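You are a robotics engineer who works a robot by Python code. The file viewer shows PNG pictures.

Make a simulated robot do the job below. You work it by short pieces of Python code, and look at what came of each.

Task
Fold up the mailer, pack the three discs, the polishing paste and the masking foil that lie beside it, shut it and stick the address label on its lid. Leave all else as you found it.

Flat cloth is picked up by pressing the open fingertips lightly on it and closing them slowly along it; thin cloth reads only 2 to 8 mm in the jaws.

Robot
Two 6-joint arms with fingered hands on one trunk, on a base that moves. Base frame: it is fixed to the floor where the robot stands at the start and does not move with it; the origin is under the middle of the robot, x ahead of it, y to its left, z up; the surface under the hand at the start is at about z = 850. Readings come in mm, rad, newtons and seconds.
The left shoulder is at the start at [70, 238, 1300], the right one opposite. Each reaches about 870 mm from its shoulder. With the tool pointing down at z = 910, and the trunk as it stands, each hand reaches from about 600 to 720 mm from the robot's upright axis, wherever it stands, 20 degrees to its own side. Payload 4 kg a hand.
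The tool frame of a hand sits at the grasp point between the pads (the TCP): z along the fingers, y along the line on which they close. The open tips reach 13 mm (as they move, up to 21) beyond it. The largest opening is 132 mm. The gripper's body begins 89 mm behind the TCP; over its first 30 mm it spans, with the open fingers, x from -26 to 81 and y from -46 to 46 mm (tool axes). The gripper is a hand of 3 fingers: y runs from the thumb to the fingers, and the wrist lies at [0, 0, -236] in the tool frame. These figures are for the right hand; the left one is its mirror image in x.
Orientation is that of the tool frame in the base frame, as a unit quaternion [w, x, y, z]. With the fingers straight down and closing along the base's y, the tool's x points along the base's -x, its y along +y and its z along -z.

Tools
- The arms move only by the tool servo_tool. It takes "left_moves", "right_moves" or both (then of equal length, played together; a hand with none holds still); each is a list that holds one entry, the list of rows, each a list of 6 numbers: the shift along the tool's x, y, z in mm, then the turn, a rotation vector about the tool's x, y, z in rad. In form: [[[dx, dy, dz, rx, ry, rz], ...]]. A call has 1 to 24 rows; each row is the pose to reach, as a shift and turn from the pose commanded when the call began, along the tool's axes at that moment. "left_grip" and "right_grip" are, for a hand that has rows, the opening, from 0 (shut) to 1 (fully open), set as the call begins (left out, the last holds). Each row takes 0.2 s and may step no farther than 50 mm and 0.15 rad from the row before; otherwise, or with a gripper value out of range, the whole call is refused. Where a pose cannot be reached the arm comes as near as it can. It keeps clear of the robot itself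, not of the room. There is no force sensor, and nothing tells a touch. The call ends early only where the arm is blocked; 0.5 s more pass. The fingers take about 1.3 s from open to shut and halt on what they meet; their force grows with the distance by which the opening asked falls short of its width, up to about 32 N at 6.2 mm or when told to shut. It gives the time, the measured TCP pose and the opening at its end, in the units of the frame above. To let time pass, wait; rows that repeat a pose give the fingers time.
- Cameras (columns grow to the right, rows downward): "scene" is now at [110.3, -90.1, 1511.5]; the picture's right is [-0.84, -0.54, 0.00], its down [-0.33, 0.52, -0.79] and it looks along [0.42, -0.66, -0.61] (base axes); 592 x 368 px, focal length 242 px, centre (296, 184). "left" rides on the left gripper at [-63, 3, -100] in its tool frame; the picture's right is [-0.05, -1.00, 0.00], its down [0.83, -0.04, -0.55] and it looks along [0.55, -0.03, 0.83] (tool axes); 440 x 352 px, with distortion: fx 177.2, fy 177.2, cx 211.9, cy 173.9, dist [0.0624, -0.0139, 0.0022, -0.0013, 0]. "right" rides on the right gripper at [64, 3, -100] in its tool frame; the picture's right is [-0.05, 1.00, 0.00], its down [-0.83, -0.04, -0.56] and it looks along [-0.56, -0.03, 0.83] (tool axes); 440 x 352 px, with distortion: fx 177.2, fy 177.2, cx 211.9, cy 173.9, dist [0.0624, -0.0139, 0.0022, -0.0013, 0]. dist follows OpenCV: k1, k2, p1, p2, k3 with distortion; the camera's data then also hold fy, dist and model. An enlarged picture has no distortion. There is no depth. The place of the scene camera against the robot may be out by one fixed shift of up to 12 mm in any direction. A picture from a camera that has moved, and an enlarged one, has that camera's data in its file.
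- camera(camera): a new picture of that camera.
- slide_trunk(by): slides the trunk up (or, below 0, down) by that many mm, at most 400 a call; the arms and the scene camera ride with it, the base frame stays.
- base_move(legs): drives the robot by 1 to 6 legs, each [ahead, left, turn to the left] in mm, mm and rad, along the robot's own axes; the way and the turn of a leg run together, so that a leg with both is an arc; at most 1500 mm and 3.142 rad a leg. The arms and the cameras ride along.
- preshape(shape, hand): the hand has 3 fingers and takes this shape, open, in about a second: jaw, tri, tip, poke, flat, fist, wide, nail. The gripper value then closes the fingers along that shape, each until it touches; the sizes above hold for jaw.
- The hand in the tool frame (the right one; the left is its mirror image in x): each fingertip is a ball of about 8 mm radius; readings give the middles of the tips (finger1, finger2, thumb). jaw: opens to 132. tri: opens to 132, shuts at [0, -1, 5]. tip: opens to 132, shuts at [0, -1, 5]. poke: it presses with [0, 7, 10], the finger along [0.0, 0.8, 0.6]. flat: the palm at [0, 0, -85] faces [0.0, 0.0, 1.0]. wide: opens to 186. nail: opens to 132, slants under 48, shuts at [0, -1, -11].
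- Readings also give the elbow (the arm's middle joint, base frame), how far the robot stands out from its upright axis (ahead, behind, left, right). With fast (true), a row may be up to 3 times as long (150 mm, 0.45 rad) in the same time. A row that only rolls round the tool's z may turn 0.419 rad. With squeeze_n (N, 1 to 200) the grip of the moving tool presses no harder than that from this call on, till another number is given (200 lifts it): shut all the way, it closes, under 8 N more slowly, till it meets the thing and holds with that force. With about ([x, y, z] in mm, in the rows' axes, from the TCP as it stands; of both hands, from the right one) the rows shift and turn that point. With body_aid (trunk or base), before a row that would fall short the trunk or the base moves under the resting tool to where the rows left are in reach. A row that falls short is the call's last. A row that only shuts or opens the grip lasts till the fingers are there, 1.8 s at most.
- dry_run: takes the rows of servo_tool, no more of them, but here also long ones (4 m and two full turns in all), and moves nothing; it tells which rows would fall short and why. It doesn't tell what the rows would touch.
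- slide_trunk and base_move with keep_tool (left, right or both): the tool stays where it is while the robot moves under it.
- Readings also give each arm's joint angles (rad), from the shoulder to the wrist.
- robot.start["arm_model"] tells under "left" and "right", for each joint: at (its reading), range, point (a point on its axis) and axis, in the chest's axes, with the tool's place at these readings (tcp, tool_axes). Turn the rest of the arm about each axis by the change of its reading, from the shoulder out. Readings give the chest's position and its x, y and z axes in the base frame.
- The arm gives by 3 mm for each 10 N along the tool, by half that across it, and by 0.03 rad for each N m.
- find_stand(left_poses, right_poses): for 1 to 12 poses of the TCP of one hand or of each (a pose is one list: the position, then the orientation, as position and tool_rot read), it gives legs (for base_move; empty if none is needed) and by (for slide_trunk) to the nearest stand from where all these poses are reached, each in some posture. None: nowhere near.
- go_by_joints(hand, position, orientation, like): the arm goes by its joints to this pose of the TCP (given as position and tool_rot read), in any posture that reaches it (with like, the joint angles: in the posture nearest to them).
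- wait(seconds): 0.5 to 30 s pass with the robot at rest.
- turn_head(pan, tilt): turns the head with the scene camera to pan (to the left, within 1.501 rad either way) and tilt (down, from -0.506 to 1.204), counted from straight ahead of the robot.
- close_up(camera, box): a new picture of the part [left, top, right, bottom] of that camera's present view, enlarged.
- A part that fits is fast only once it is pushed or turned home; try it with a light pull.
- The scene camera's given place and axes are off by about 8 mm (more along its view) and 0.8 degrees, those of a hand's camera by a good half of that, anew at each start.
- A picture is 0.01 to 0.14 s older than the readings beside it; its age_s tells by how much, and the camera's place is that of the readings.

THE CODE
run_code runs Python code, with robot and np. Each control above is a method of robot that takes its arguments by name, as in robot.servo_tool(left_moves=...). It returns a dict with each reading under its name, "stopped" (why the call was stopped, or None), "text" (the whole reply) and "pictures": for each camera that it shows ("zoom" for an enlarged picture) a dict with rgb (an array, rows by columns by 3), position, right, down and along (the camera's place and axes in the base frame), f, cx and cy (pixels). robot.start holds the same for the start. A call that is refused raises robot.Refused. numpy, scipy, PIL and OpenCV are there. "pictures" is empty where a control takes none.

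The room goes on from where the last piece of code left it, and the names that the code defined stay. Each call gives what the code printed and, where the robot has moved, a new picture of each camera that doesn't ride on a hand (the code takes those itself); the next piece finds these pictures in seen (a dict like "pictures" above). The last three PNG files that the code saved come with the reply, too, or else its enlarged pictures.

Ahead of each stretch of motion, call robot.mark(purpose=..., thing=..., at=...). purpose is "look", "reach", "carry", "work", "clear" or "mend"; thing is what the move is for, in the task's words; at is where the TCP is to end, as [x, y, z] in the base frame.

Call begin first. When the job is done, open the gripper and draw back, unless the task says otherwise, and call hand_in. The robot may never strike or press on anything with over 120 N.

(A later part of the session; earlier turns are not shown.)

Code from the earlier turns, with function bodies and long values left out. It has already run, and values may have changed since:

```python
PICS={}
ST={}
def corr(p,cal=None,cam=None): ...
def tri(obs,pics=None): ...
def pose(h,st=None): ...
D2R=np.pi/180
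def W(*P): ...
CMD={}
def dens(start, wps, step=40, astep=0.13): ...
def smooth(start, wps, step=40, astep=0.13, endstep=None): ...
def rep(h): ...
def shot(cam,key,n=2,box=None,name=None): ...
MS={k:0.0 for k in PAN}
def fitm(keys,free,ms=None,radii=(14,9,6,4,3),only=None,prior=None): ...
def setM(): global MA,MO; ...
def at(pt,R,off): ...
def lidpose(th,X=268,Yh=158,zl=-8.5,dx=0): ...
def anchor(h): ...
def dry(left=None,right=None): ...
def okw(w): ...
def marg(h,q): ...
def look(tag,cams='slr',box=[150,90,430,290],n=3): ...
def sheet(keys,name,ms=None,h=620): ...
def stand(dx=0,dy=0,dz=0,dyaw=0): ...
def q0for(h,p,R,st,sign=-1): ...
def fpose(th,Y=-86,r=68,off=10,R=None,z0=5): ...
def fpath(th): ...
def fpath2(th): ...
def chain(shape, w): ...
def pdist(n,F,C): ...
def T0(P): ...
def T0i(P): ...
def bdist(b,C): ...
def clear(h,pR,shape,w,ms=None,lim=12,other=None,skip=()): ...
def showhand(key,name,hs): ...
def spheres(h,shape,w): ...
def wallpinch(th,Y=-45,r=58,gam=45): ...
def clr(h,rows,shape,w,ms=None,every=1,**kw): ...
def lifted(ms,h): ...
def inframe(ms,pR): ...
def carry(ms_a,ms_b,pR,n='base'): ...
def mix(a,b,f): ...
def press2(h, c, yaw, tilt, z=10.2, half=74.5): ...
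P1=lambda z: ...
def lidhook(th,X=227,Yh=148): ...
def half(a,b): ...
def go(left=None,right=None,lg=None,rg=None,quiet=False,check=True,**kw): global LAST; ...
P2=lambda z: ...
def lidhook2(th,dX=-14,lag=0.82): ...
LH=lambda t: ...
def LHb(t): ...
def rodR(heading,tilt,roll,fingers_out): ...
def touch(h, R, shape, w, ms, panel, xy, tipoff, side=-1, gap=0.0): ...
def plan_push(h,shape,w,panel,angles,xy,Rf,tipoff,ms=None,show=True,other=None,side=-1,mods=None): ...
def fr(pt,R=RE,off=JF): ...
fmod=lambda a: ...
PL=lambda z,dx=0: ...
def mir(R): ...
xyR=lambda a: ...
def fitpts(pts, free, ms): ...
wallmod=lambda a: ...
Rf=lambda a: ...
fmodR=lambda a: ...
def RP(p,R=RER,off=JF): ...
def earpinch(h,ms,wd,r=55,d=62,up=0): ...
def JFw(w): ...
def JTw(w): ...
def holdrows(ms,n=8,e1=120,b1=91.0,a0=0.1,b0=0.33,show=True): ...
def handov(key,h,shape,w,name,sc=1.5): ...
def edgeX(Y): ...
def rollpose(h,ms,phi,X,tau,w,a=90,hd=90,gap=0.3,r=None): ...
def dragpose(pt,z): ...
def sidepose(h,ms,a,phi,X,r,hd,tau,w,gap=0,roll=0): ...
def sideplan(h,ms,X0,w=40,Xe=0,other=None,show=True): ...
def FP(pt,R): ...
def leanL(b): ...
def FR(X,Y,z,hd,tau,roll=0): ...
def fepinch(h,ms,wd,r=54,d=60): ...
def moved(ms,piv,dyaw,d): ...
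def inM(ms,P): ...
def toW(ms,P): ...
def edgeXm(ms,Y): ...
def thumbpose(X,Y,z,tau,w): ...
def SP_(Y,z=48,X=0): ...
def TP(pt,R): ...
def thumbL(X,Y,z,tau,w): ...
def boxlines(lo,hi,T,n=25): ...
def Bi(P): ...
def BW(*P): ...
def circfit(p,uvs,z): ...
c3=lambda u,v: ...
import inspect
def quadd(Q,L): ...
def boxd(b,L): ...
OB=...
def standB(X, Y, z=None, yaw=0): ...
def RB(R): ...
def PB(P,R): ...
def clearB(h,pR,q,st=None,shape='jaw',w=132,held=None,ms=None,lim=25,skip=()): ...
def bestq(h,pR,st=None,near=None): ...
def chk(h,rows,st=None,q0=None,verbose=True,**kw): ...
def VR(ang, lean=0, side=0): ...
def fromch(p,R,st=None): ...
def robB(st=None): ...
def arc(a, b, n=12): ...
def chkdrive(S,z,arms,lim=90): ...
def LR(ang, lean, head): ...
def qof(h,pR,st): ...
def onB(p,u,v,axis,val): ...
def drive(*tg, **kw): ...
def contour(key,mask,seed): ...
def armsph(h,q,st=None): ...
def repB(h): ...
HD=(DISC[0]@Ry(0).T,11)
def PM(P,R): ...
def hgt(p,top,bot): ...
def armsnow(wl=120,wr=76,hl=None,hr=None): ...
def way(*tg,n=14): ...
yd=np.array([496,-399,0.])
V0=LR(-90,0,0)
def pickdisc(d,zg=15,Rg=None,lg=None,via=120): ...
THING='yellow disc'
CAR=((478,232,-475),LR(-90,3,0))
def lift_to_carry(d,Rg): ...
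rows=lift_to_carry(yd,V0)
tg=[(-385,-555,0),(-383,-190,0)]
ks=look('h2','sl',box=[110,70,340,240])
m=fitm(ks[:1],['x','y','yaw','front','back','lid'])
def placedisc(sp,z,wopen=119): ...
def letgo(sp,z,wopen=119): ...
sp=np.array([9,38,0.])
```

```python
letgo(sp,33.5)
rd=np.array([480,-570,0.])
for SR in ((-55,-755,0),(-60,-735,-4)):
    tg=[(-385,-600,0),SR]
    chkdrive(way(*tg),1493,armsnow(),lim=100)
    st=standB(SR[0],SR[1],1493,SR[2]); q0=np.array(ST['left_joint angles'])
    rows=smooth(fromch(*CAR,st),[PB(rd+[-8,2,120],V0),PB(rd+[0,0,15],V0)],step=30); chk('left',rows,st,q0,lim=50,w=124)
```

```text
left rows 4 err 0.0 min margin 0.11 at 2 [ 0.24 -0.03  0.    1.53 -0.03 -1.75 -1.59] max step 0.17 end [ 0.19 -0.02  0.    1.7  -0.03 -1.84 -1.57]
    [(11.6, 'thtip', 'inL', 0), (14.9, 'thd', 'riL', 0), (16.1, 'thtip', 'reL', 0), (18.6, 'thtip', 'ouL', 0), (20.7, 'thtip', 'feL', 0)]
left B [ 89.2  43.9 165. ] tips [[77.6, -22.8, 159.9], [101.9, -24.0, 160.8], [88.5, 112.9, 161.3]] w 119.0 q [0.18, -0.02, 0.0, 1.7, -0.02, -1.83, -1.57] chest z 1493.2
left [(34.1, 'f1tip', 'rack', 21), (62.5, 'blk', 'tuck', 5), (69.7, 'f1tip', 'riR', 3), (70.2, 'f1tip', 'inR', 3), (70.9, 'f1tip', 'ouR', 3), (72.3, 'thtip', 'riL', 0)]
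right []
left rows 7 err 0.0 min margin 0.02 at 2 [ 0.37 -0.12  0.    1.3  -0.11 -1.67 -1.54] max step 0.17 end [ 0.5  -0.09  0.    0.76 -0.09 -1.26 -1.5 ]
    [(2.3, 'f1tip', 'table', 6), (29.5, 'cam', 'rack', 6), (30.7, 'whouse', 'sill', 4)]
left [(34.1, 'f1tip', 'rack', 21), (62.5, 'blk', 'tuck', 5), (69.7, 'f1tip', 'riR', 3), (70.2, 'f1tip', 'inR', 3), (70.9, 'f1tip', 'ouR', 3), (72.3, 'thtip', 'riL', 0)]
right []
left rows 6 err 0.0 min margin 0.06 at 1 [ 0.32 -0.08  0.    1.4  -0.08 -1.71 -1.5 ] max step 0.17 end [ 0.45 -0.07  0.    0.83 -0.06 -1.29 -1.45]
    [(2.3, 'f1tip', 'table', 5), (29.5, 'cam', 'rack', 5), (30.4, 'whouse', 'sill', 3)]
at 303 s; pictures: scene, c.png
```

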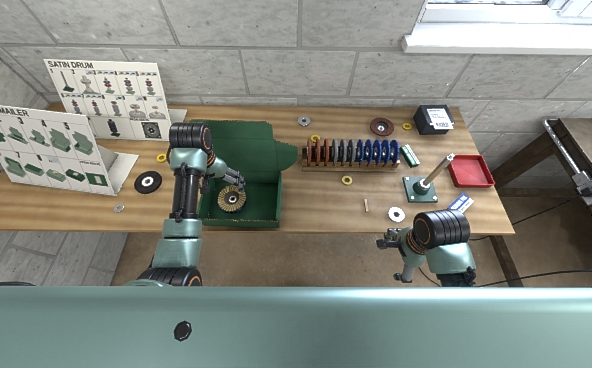

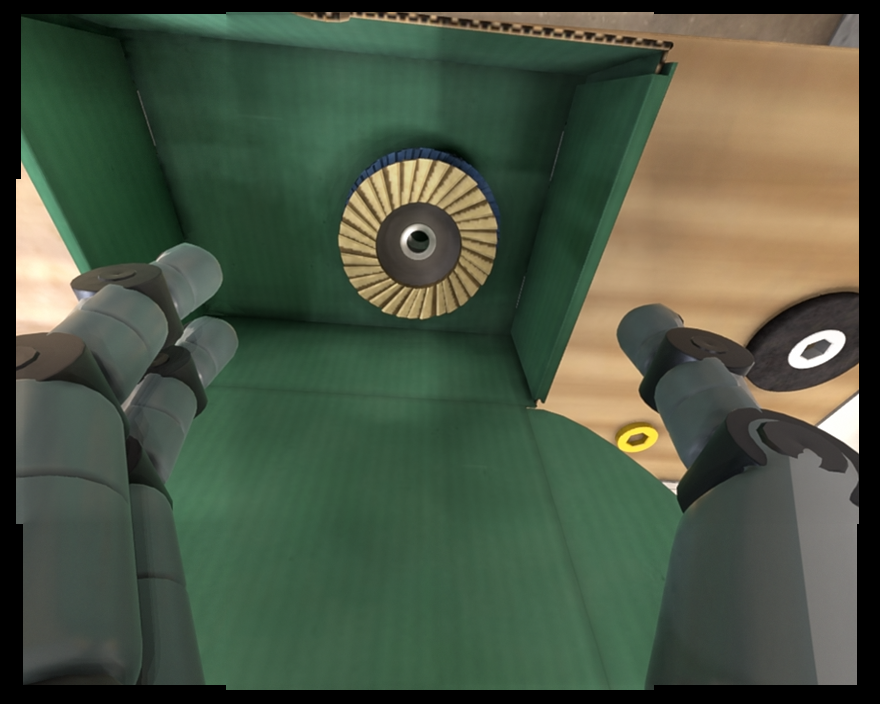

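```python
THING='red disc'
robot.mark(purpose='reach',thing=THING,at=BW(rd+[0,0,15]).tolist())
drive((-385,-590,0),(-64,-737,-4.5)); repB('left')
shot('left','Lr0',3,name='b.png'); shot('scene','Sr0',6,box=[170,150,360,290],name='a.png');
```

```text
legs [[2.5722, -398.7369, -0.0057], [326.6077, -134.3188, -0.0785]] t 307.8 stand [ -67.4 -735.9   -4.7] chest z 1492.0 []
left B [ 429.3 -543.1  166.9] tips [[411.8, -608.5, 161.9], [435.9, -611.9, 162.9], [434.9, -474.3, 163.0]] w 119.0 q [0.18, -0.01, 0.0, 1.7, -0.02, -1.83, -1.57] chest z 1492.0
at 308 s; pictures: scene, b.png, a.png
```

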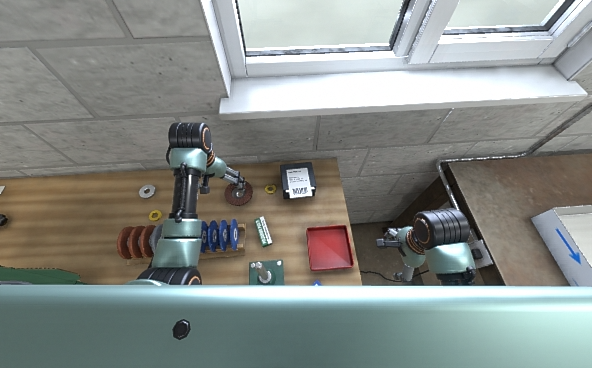

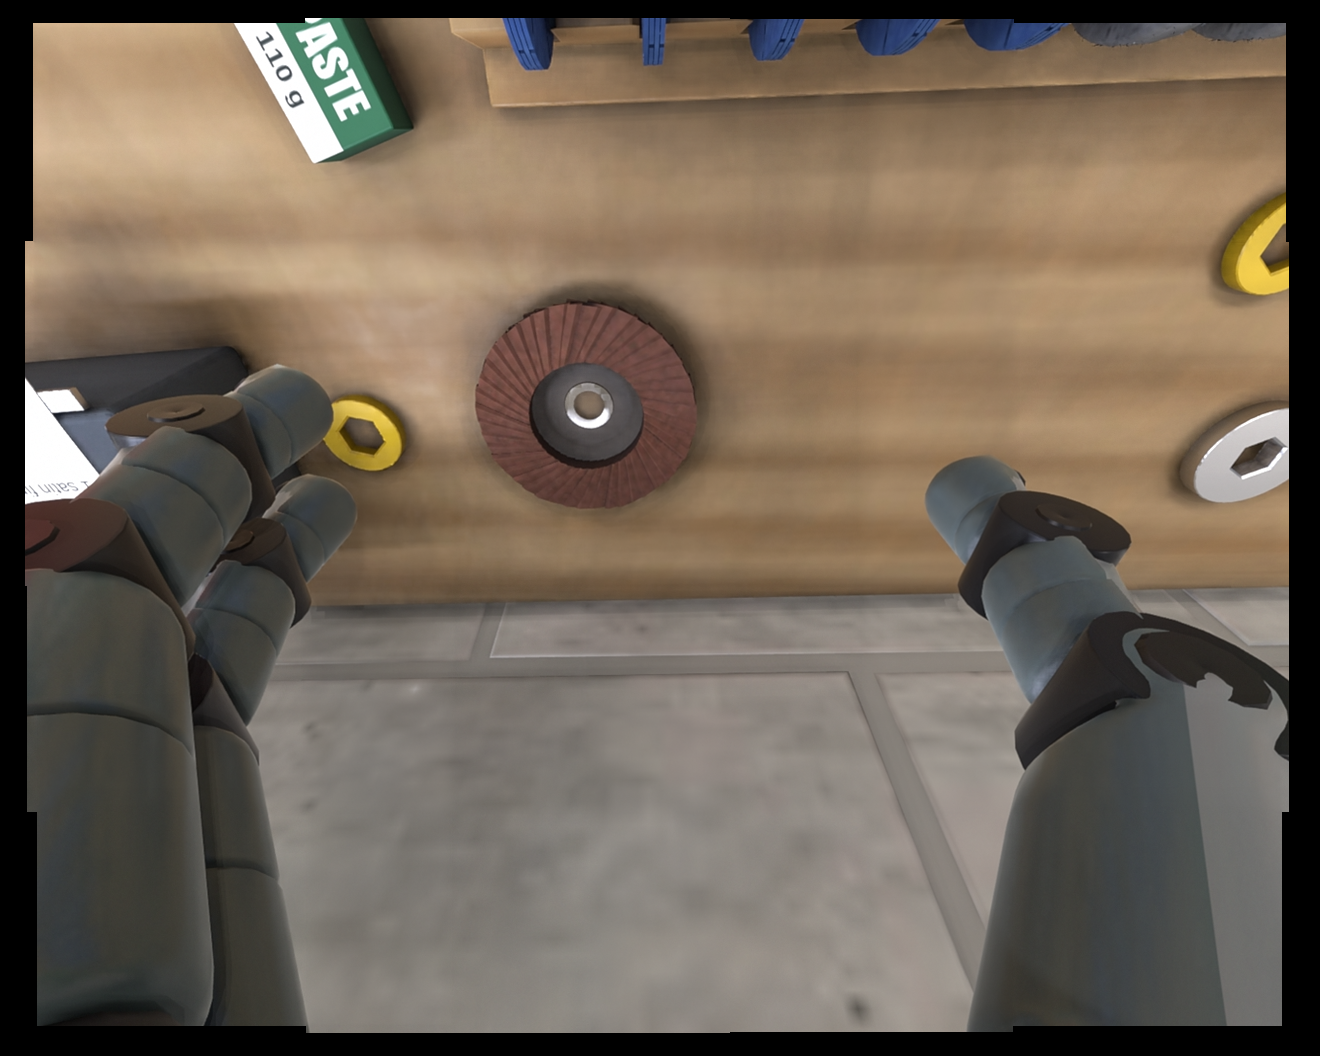

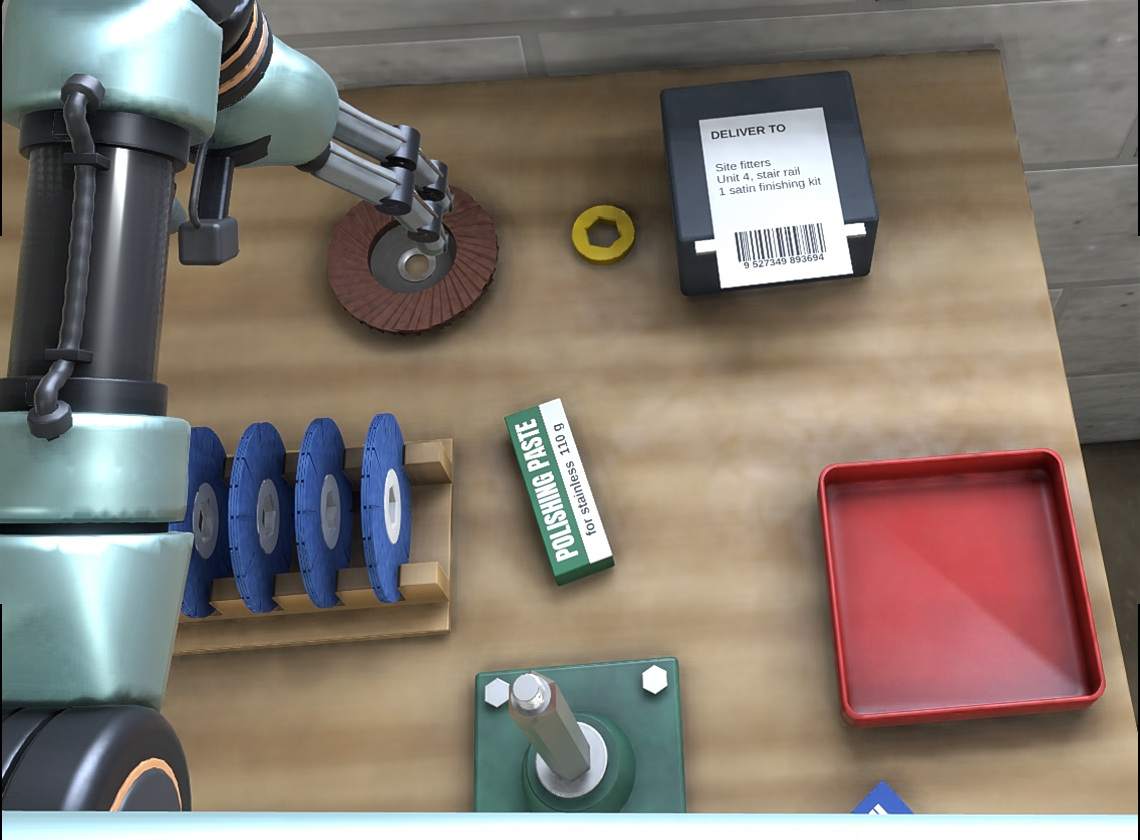

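```python
pl=corr(PICS['Lr0']); p=corr(PICS['Sr0'])
im=pl['rgb'].astype(int); c2=contour('Lr0',(im[...,0]-im[...,1]>18)&(im[...,1]-im[...,2]<16),(500,410))
for z in (14,18,22): print(z,circfit(pl,c2[::6],z))
print('hole',onB(pl,589,405,2,2),onB(p,416,265,2,2),'ring',onB(pl,363,433,2,6),onB(p,603,232,2,6))
def triB(d): P,e=tri(d); print(Bi(P).round(1),e); return Bi(P)
print('label'); LB=[triB({'Sr1':a,'Sy0':b,'Sr0':c}) for a,b,c in zip([(609,73),(711,69),(769,188),(662,193)],[(715,96),(841,93),(872,266),(738,269)],[(699,120),(822,108),(853,274),(721,288)])]
print('bar'); triB({'Sr1':(629,159),'Sy0':(711,219),'Sr0':(695,241)}); triB({'Sr1':(770,153),'Sy0':(882,215),'Sr0':(864,223)})
print('paste'); PP=[triB({'Sr1':a,'Sy0':b,'Sr0':c}) for a,b,c in zip([(460,298),(502,288),(577,400),(532,412)],[(503,379),(559,365),(611,531),(552,546)],[(505,417),(559,399),(613,556),(556,574)])]
print('spindle top'); triB({'Sr1':(767,345),'Sy0':(605,675),'Sr0':(527,688)})
print('ring'); triB({'Sr1':(494,177),'Sy0':(600,199),'Sr0':(603,232)})
```

```text
14 (array([ 483.3, -572.2,   54.2]), np.float64(4.0))
18 (array([ 481.4, -571.7,   53.2]), np.float64(3.9))
22 (array([ 479.6, -571.2,   52.3]), np.float64(3.9))
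hole [ 482.52 -570.91    2.  ] [ 481.25 -563.91    2.  ] ring [ 492.83 -687.81    6.  ] [ 493.66 -683.29    6.  ]
label
[ 528.3 -750.2   74.8] [1.1, 0.7, 1.5]
[ 532.2 -826.5   73.8] [1.0, 1.0, 1.5]
[ 418.4 -832.7   72.2] [0.4, 1.0, 1.0]
[ 414.2 -756.1   73.8] [1.0, 0.9, 1.4]
bar
[ 446.3 -742.8   72.9] [0.7, 0.9, 1.3]
[ 450.1 -842.6   73.4] [1.0, 0.3, 1.1]
paste
[ 365.2 -624.5   23. ] [0.6, 0.4, 0.9]
[ 374.4 -656.6   22.3] [0.7, 1.0, 1.2]
[ 278.6 -684.9   21.7] [0.3, 0.7, 0.8]
[ 270.5 -652.7   20.4] [0.6, 0.7, 1.4]
spindle top
[ 169.8 -663.7  228. ] [0.7, 0.8, 0.2]
ring
[ 491.9 -684.4    7.2] [0.7, 0.9, 1.4]
at 308 s; pictures: none, as the robot has not moved
```

```python
rd=np.array([480.5,-570.3,0.]); Vr=LR(-94,0,0)
pickdisc(rd,zg=15.5,Rg=Vr,lg=126/132)
shot('left','Lr1',2,name='b.png');
```

```text
left rows 6 err 0.0 min margin 0.08 at 1 [ 0.36 -0.06  0.    1.31 -0.06 -1.67 -1.54] max step 0.20 end [ 0.47 -0.05  0.    0.81 -0.05 -1.28 -1.52]
    [(2.8, 'f1tip', 'table', 5), (29.4, 'whouse', 'sill', 2), (30.0, 'cam', 'rack', 5)]
left B [ 478.9 -568.5   13.2] tips [[462.2, -638.8, 8.0], [486.7, -640.7, 8.4], [483.2, -496.1, 8.9]] w 125.5 q [0.46, -0.05, 0.0, 0.83, -0.05, -1.28, -1.52] chest z 1492.0
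left B [ 479.1 -568.8   13.5] tips [[464.1, -623.5, 8.3], [487.4, -626.7, 8.3], [483.4, -507.0, 9.9]] w 98.9 q [0.46, -0.05, 0.0, 0.83, -0.05, -1.28, -1.52] chest z 1492.0
at 312 s; pictures: scene, b.png
```

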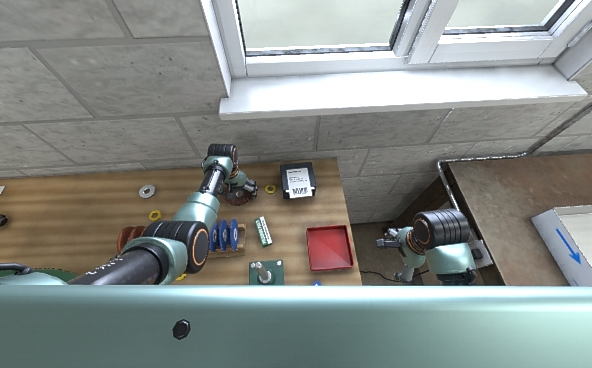

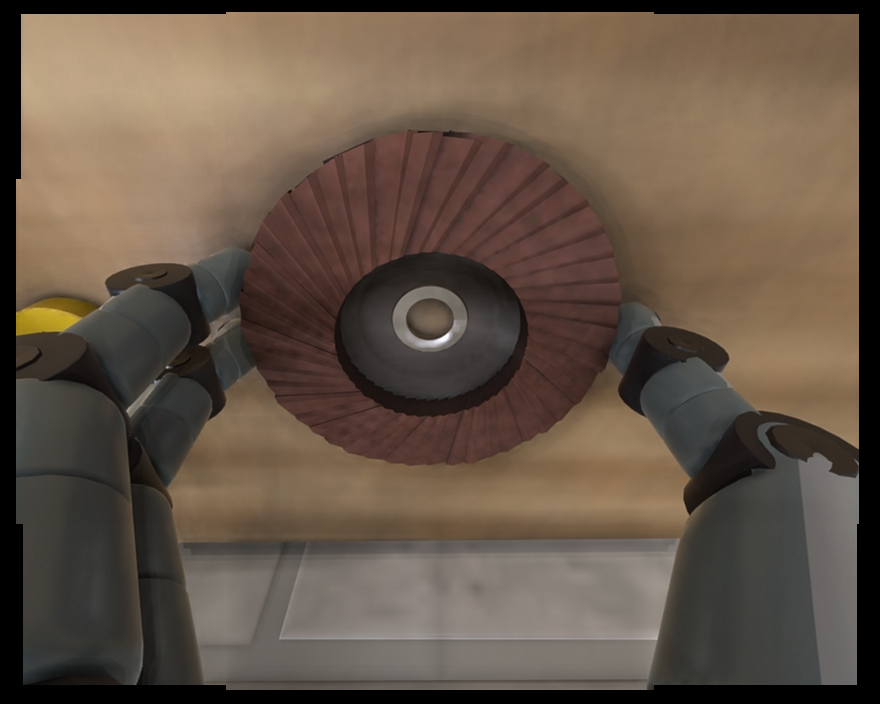

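```python
rows=lift_to_carry(rd,Vr)
robot.mark(purpose='carry',thing='red disc',at=W(9,38,49).tolist())
go(rows,quiet=True); repB('left')
assert ST['left_width']>92
tg=[(-385,-590,0),(-383,-190,0)]
chkdrive(way(*tg),1493,armsnow(wl=100,hl=HD),lim=70)
drive(*tg); repB('left')
ks=look('h3','sl',box=[110,70,340,240])
m=fitm(ks[:1],['x','y','yaw','front','back','lid'])
sheet(ks,'a.png',m,h=700)
```

```text
left rows 6 err 0.0 min margin 0.08 at 2 [ 0.38 -0.06  0.    1.18 -0.06 -1.57 -1.53] max step 0.18 end [ 0.19 -0.02  0.    1.7  -0.03 -1.84 -1.57]
    [(10.0, 'held', 'table', 0), (28.8, 'whouse', 'sill', 1), (32.1, 'cam', 'rack', 0)]
left B [ 426.7 -543.9  164. ] tips [[410.4, -596.5, 158.0], [434.4, -600.2, 159.7], [431.3, -485.2, 159.5]] w 95.4 q [0.18, -0.02, 0.0, 1.7, -0.02, -1.83, -1.57] chest z 1492.0
left [(31.5, 'held', 'rack', 1), (47.5, 'held', 'duR', 20), (50.5, 'held', 'lid', 22), (61.1, 'blk', 'tuck', 22), (67.3, 'held', 'riR', 21), (67.8, 'held', 'inR', 21)]
right []
legs [[-323.5663, 132.6111, 0.0825], [2.0, 400.0, 0.0]] t 318.6 stand [-382.5 -191.3   -0.1] chest z 1494.4 []
left B [ 96.2  40.2 164.2] tips [[84.0, -13.6, 158.1], [108.3, -15.4, 159.7], [96.1, 99.1, 159.8]] w 95.4 q [0.18, -0.02, 0.0, 1.7, -0.02, -1.83, -1.57] chest z 1494.4
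fit {'x': 378.2, 'y': 125.8, 'yaw': 10.9, 'front': 88.3, 'back': 84.5, 'lid': 3.9} med 0.53
at 319 s; pictures: scene, a.png
```

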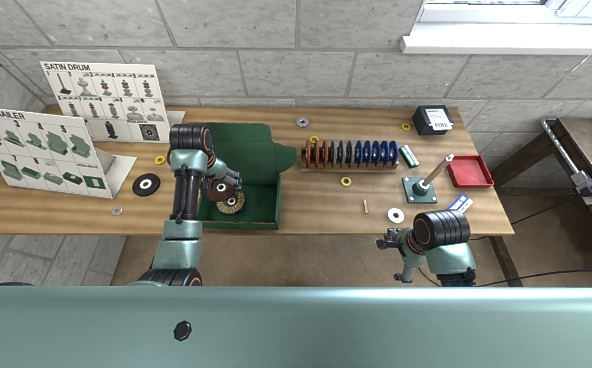

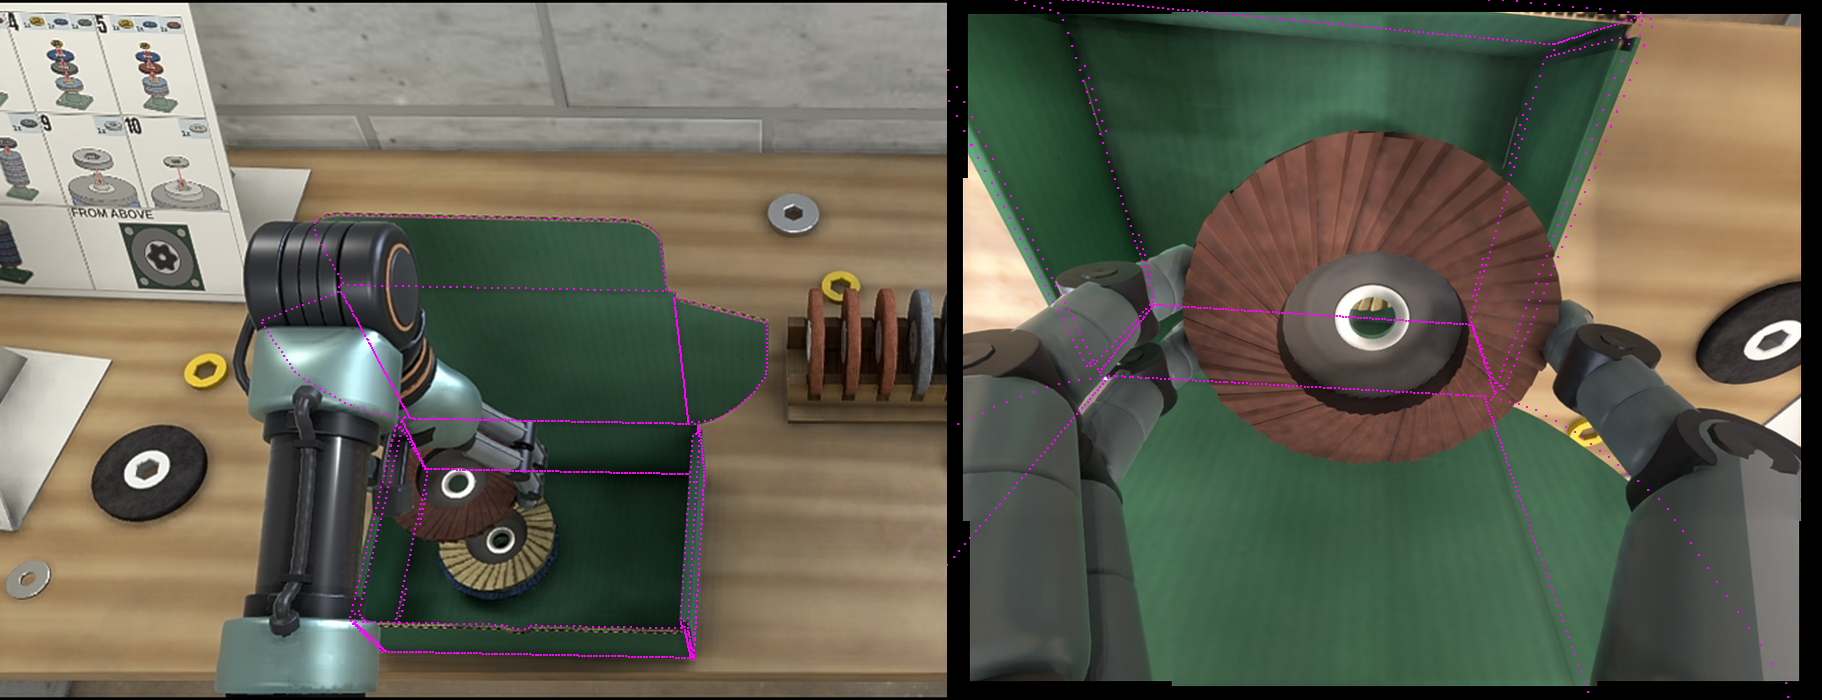

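```python
MS.update(m); setM(); sp=np.array([8.5,37.5,0.]); placedisc(sp,49.5)
```

```text
left rows 5 err 0.0 min margin 0.12 at 0 [ 0.22 -0.02  0.    1.55 -0.02 -1.75 -1.58] max step 0.16 end [ 0.28 -0.02  0.    1.2  -0.02 -1.48 -1.58]
    [(21.6, 'thtip', 'inL', 2), (22.4, 'thd', 'riL', 2), (26.1, 'thtip', 'reL', 3), (28.6, 'thtip', 'ouL', 2), (28.9, 'held', 'back', 4), (29.0, 'thtip', 'feL', 4), (32.4, 'held', 'lid', 2), (33.4, 'held', 'base', 4), (35.5, 'held', 'table', 4)]
left t 320.4 M pos [ 7.1 37.7 48.1] err [-1.4  0.2 -1.4] rot err [0.002, -0.0, 0.003] w 95.4 tips [[-5.0, -16.1, 42.5], [19.3, -17.7, 43.0], [6.4, 96.6, 43.8]]
at 320 s; pictures: scene, b.png
```

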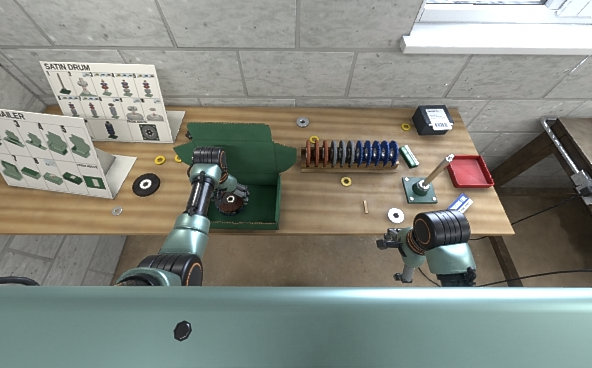

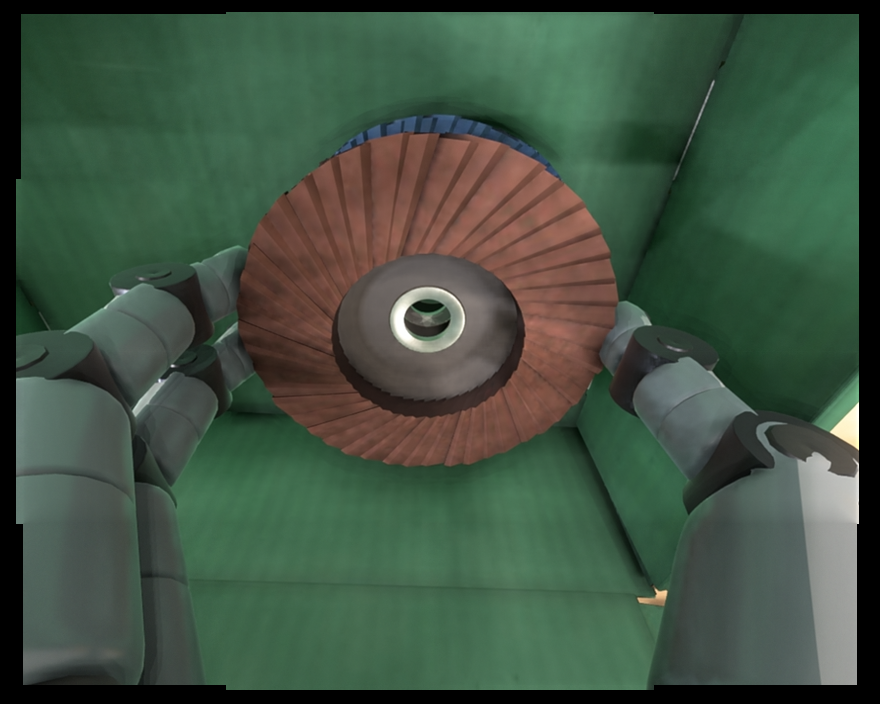

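```python
letgo(sp,49.5,119)
pa=np.array([322.2,-654.7,0.]); Rp=LR(-73.6,0,0)
for SP in ((-205,-672,-22),(-215,-690,-20)):
    tg=[(-385,-520,0),SP]
    chkdrive(way(*tg,n=20),1493,armsnow(),lim=100)
    st=standB(SP[0],SP[1],1493,SP[2]); q0=np.array(ST['left_joint angles']); print(Bi(fromch(*CAR,st)[0]), [Bi(fromch(c_,np.eye(3),st)[0])[:2].round(0) for c_ in ((270,-200,0),(-270,-200,0))])
    rows=smooth(fromch(*CAR,st),[PB(pa+[0,0,120],Rp),PB(pa+[0,0,15],Rp)],step=30); chk('left',rows,st,q0,lim=70,w=56)
p=corr(PICS['S_now']); print('cord',[onB(p,u,v,2,-850)[:2].round(0) for u,v in ((905,455),(880,475),(878,500),(885,530),(910,550),(945,570))])
```

```text
left rows 4 err 0.0 min margin 0.12 at 3 [ 0.19 -0.02  0.    1.69 -0.03 -1.83 -1.57] max step 0.13 end [ 0.19 -0.02  0.    1.69 -0.03 -1.83 -1.57]
    [(12.1, 'thtip', 'inL', 0), (13.5, 'thtip', 'riL', 0), (17.4, 'thtip', 'reL', 0), (19.1, 'thtip', 'ouL', 0), (22.8, 'thtip', 'feL', 0)]
left B [ 93.8  41.3 169. ] tips [[82.0, -25.5, 163.3], [106.4, -25.3, 163.9], [94.0, 109.7, 165.1]] w 118.4 q [0.18, -0.02, 0.0, 1.72, -0.02, -1.84, -1.57] chest z 1492.7
left [(38.6, 'f1tip', 'rack', 34), (62.2, 'blk', 'tuck', 9), (73.6, 'f1tip', 'riR', 6), (74.1, 'f1tip', 'ouR', 6), (74.3, 'f1tip', 'inR', 6), (74.9, 'blk', 'lid', 9)]
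right []
[ 325.1  -635.96  168.  ] [array([ -30., -959.]), array([-530., -756.])]
left rows 9 err 0.0 min margin 0.07 at 3 [ 0.21 -0.07  0.    1.57 -0.08 -1.77 -1.07] max step 0.13 end [ 0.26 -0.05  0.    1.11 -0.05 -1.37 -0.88]
    [(1.6, 'thm', 'rack', 7), (2.3, 'f1tip', 'table', 8), (45.1, 'fore130', 'spindle', 8)]
left [(39.1, 'thtip', 'rack', 32), (62.2, 'blk', 'tuck', 9), (66.7, 'f1tip', 'spindle', 35), (73.6, 'f1tip', 'riR', 6), (74.1, 'f1tip', 'ouR', 6), (74.3, 'f1tip', 'inR', 6)]
right []
[ 313.52 -635.48  168.  ] [array([ -30., -970.]), array([-537., -786.])]
left rows 9 err 0.0 min margin 0.08 at 3 [ 0.24 -0.06  0.    1.52 -0.06 -1.76 -1.08] max step 0.13 end [ 0.3  -0.04  0.    1.06 -0.04 -1.36 -0.91]
    [(1.6, 'thm', 'rack', 6), (2.3, 'f1tip', 'table', 8), (43.2, 'fore130', 'spindle', 8)]
cord [array([  278., -1128.]), array([  208., -1023.]), array([ 124., -992.]), array([  30., -988.]), array([  -30., -1048.]), array([  -87., -1136.])]
at 323 s; pictures: scene, c.png
```

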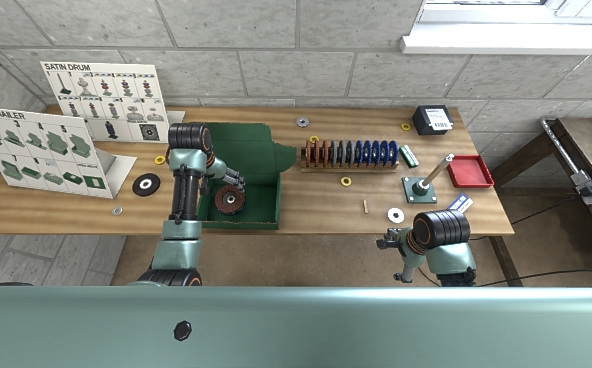

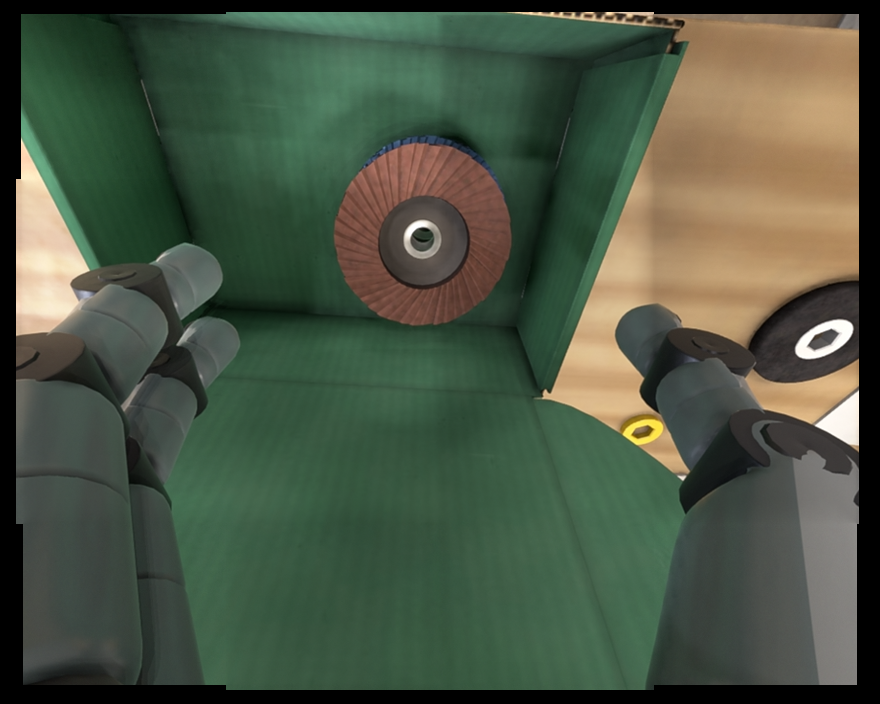

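```python
OB['rack']=([252,-598,0],[365,-211,46]); OB['wheels']=([253,-578,0],[364,-235,118])
THING='polishing paste'
robot.mark(purpose='reach',thing=THING,at=BW(pa+[0,0,15]).tolist())
drive((-385,-520,0),(-208,-682,-22)); repB('left')
shot('left','Lp0',3,name='b.png'); shot('scene','Sp0',6,box=[130,130,330,290],name='a.png');
```

```text
legs [[-2.3636, -327.7947, 0.0016], [205.9217, -126.0232, -0.384]] t 327.1 stand [-205.1 -684.3  -21.9] chest z 1493.2 []
left B [ 323.3 -645.   167.5] tips [[287.6, -702.6, 161.9], [310.4, -711.5, 162.4], [348.7, -581.4, 163.5]] w 118.4 q [0.18, -0.02, 0.0, 1.71, -0.02, -1.84, -1.57] chest z 1493.2
at 328 s; pictures: scene, b.png, a.png
```

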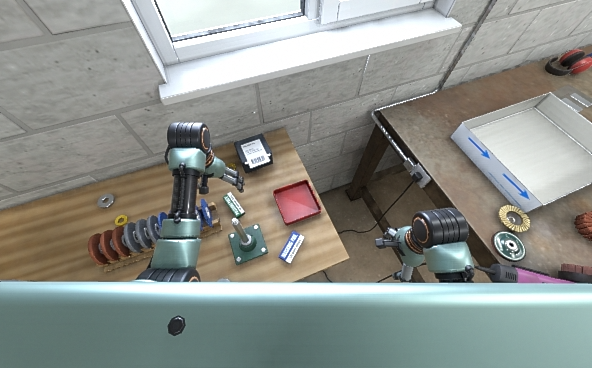

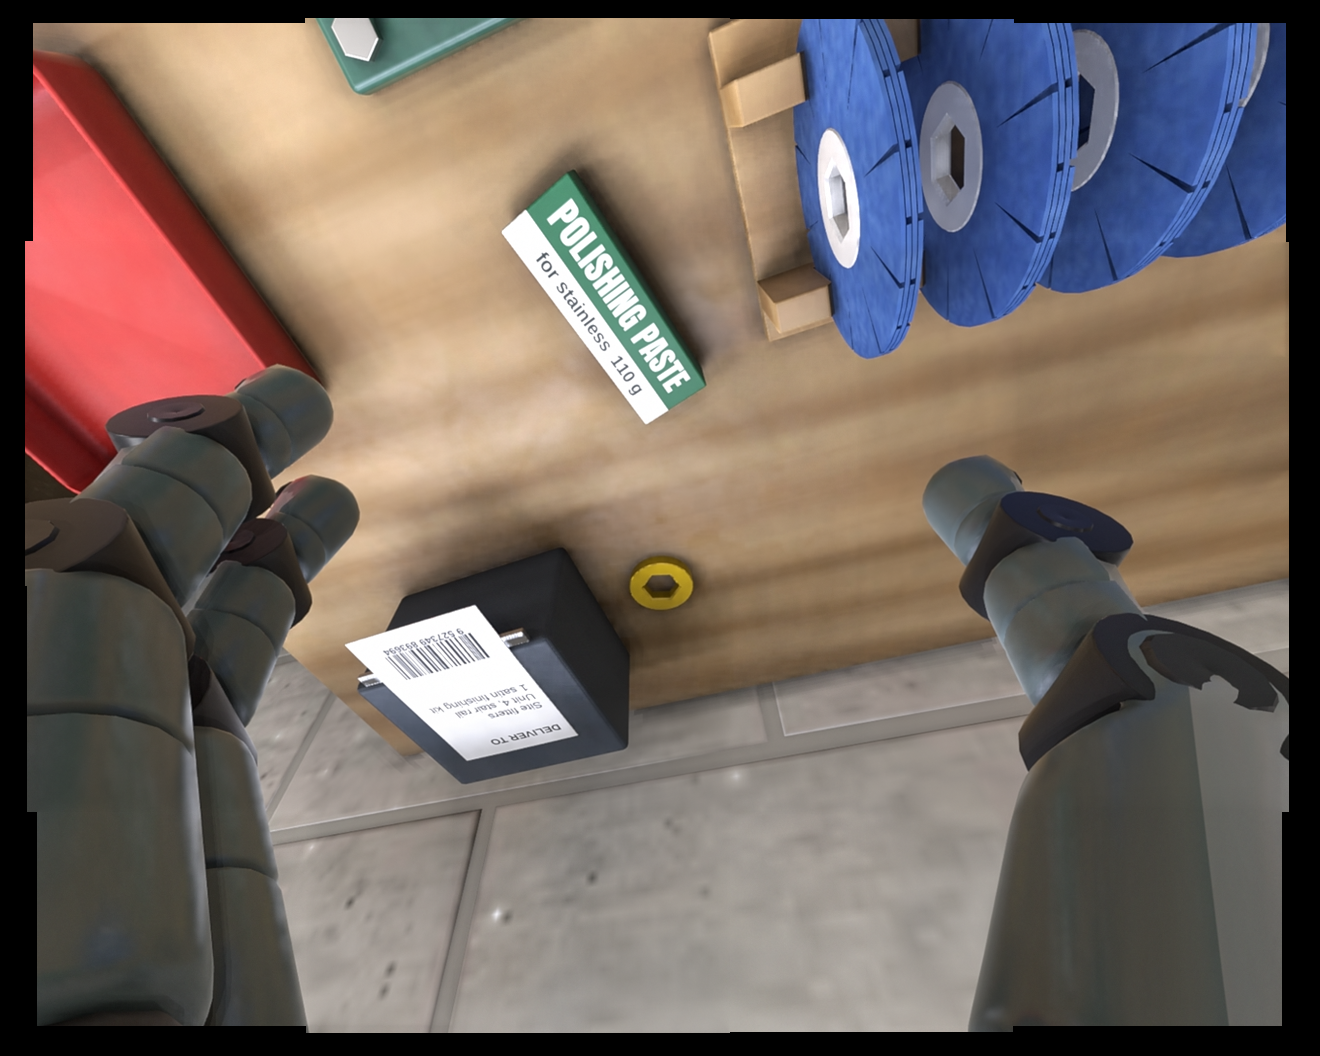

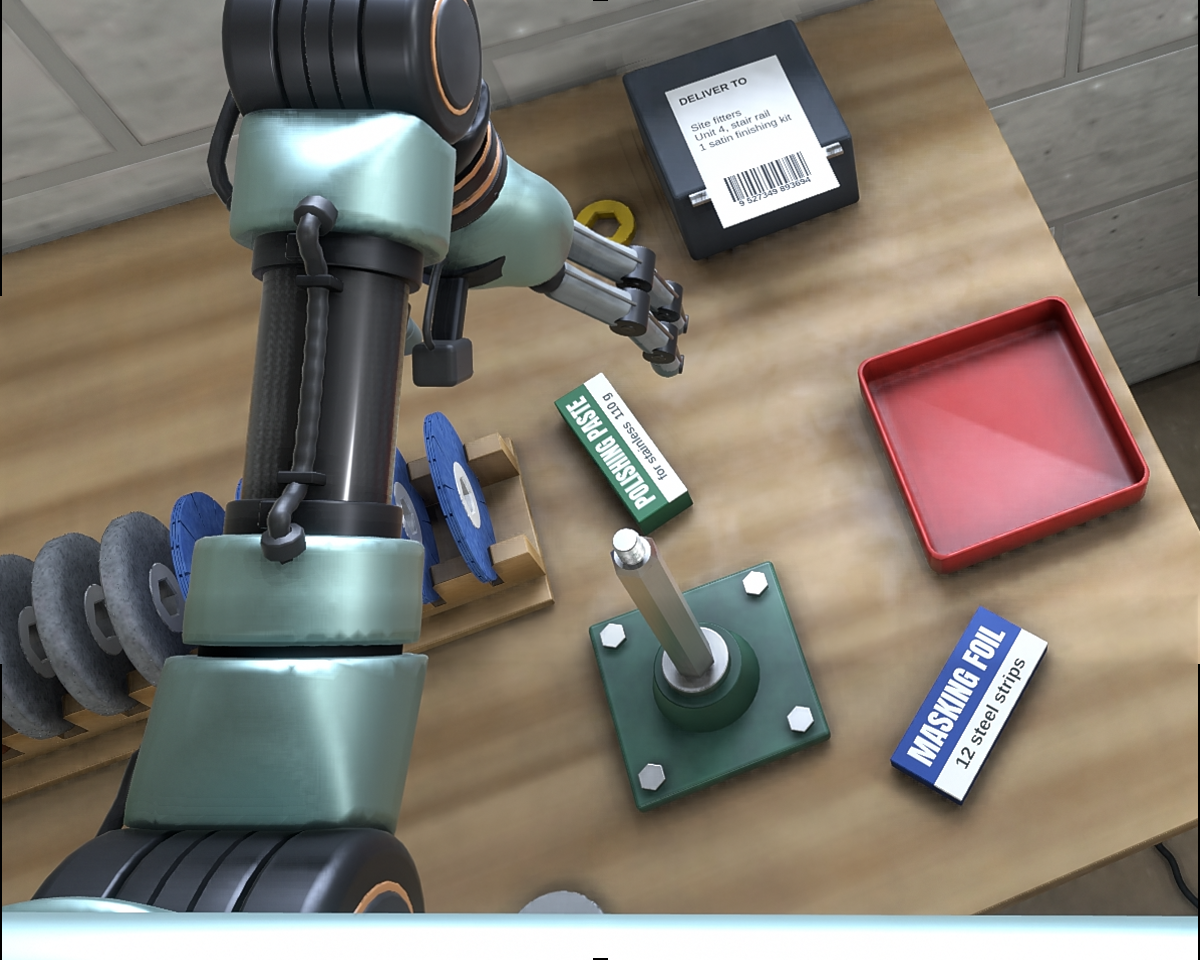

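```python
pl=corr(PICS['Lp0']); p=corr(PICS['Sp0'])
def rect(p,uvs,z):
    P=np.array([onB(p,u,v,2,z)[:2] for u,v in uvs]); a=(P[0]+P[1]-P[2]-P[3])/2; b=(P[0]+P[3]-P[1]-P[2])/2
    print('centre',P.mean(0).round(1),'len %.1f wid %.1f heading %.1f'%(np.linalg.norm(a),np.linalg.norm(b),np.arctan2(a[1],a[0])/D2R)); return P
rect(pl,[(706,384),(646,423),(502,231),(569,171)],20.5); rect(p,[(555,400),(602,373),(689,489),(640,520)],20.5)
rect(p,[(982,608),(1048,642),(962,801),(892,760)],10.5)
triB({'Sr1':(837,572),'Sp0':(982,608)}); triB({'Sr1':(901,618),'Sp0':(1048,642)}); triB({'Sr1':(747,663),'Sp0':(892,760)})
print('tray',[onB(p,u,v,2,30).round(0) for u,v in ((930,560),(1150,480))],onB(p,940,573,2,0).round(0))
print('label',[onB(pl,u,v,2,73.5).round(1) for u,v in ((578,735),(468,760),(345,643),(476,605))])
Rp=LR(16.4,0,0)
rows=smooth(CMD['left'],[PB(pa+[0,4,158],LR(-70,2,0)),PB(pa+[0,0,135],LR(-25,0,0)),PB(pa+[0,0,75],Rp)],step=30,astep=0.25)
chk('left',rows+dens(rows[-1],[PB(pa+[0,0,15],Rp)],20),lim=60,w=119); print(len(rows))
```

```text
centre [ 326.5 -656.9] len 99.6 wid 33.7 heading 16.1
centre [ 328.1 -652.1] len 100.0 wid 32.9 heading 16.7
centre [ 106.6 -794.9] len 100.1 wid 43.8 heading -50.8
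[ 151.5 -819.8   14.3] [2.0, 2.0]
[ 118.3 -847.4   15.4] [2.2, 2.2]
[  89.6 -742.5   14.2] [1.8, 1.8]
tray [array([ 186., -800.,   30.]), array([ 185., -939.,   30.])] [ 187. -806.    0.]
label [array([ 535.8, -753.9,   73.5]), array([ 539.7, -830.6,   73.5]), array([ 422. , -835.1,   73.5]), array([ 419. , -758.4,   73.5])]
left rows 12 err 0.0 min margin 0.09 at 3 [ 0.2  -0.05  0.    1.63 -0.06 -1.81 -0.58] max step 0.25 end [ 0.25 -0.03  0.    1.13 -0.03 -1.38  0.68]
    [(2.3, 'f1tip', 'table', 11), (20.6, 'f2m', 'rack', 11), (24.8, 'thtip', 'spl', 11), (26.5, 'thtip', 'wheels', 3), (43.5, 'fore130', 'spindle', 11), (50.8, 'thtip', 'hub', 9)]
9
at 328 s; pictures: none, as the robot has not moved
```

```python
src=inspect.getsource(go).replace(">49.5)",">(149 if kw.get('fast') else 49.5))").replace(">0.1495)",">(0.449 if kw.get('fast') else 0.1495))")
exec(src)
pa=np.array([325,-655.5,0.])
rows=smooth(CMD['left'],[PB(pa+[0,4,158],LR(-70,2,0)),PB(pa+[0,0,137],LR(-25,0,0)),PB(pa+[0,0,75],Rp)],step=30,astep=0.25)
go(rows,fast=True,lg=120/132,quiet=True); repB('left')
shot('left','Lp1',3,name='b.png');
```

```text
left B [ 322.8 -654.6   75.7] tips [[391.3, -646.8, 70.5], [383.3, -624.0, 70.1], [255.7, -674.7, 71.2]] w 119.2 q [0.21, -0.03, 0.0, 1.39, -0.04, -1.59, 0.67] chest z 1493.2
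at 330 s; pictures: scene, b.png
```

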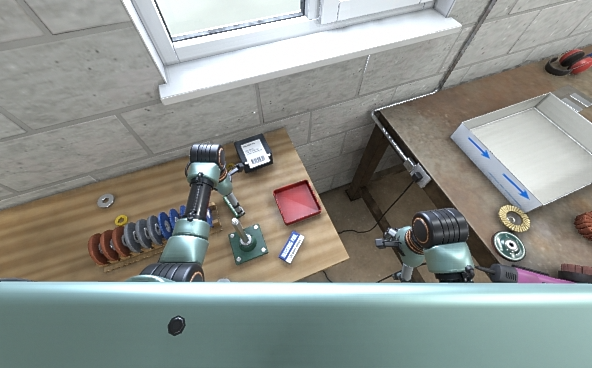

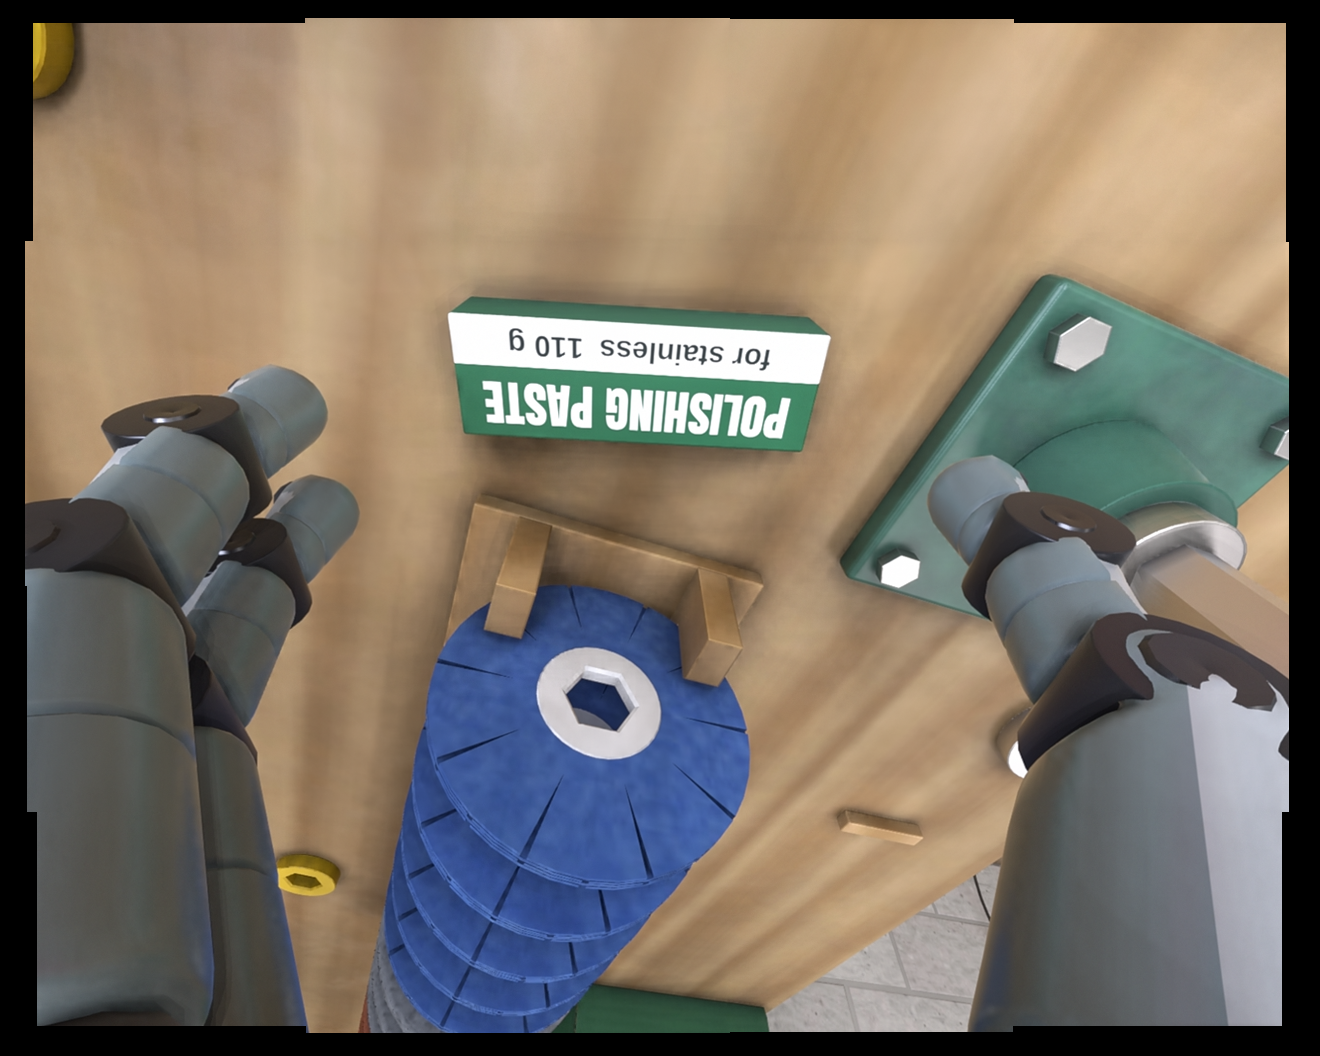

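```python
pl=corr(PICS['Lp1']); P=rect(pl,[(464,432),(448,312),(830,336),(802,451)],20.5)
c=P.mean(0); pa=np.r_[(c+np.array([326.5,-656.9]))/2,0]; print(pa)
g=PB(pa+[0.5,0,16],Rp)
rows=dens(CMD['left'],[(*PB(pa+[0.5,0,25],Rp),26),(*g,9)])
go(rows,quiet=True); repB('left'); e=Bi(pose('left')[0])-Bi(g[0])
if abs(e[2])<3 and abs(e[1])<3: go([g],lg=0,squeeze_n=18,check=False,quiet=True); repB('left')
shot('left','Lp2',2,name='b.png');
```

```text
centre [ 325.9 -656.7] len 100.2 wid 33.6 heading 16.1
[ 326.2  -656.81    0.  ]
left B [ 326.4 -656.9   16.5] tips [[394.9, -649.3, 11.5], [387.0, -626.5, 11.0], [259.2, -676.8, 11.8]] w 119.2 q [0.26, -0.03, 0.0, 1.13, -0.03, -1.38, 0.68] chest z 1493.2
left B [ 326.3 -657.1   16.5] tips [[381.4, -653.3, 10.9], [374.9, -630.3, 11.3], [269.8, -673.3, 12.7]] w 95.0 q [0.26, -0.03, 0.0, 1.13, -0.03, -1.38, 0.68] chest z 1493.2
at 333 s; pictures: scene, b.png
```

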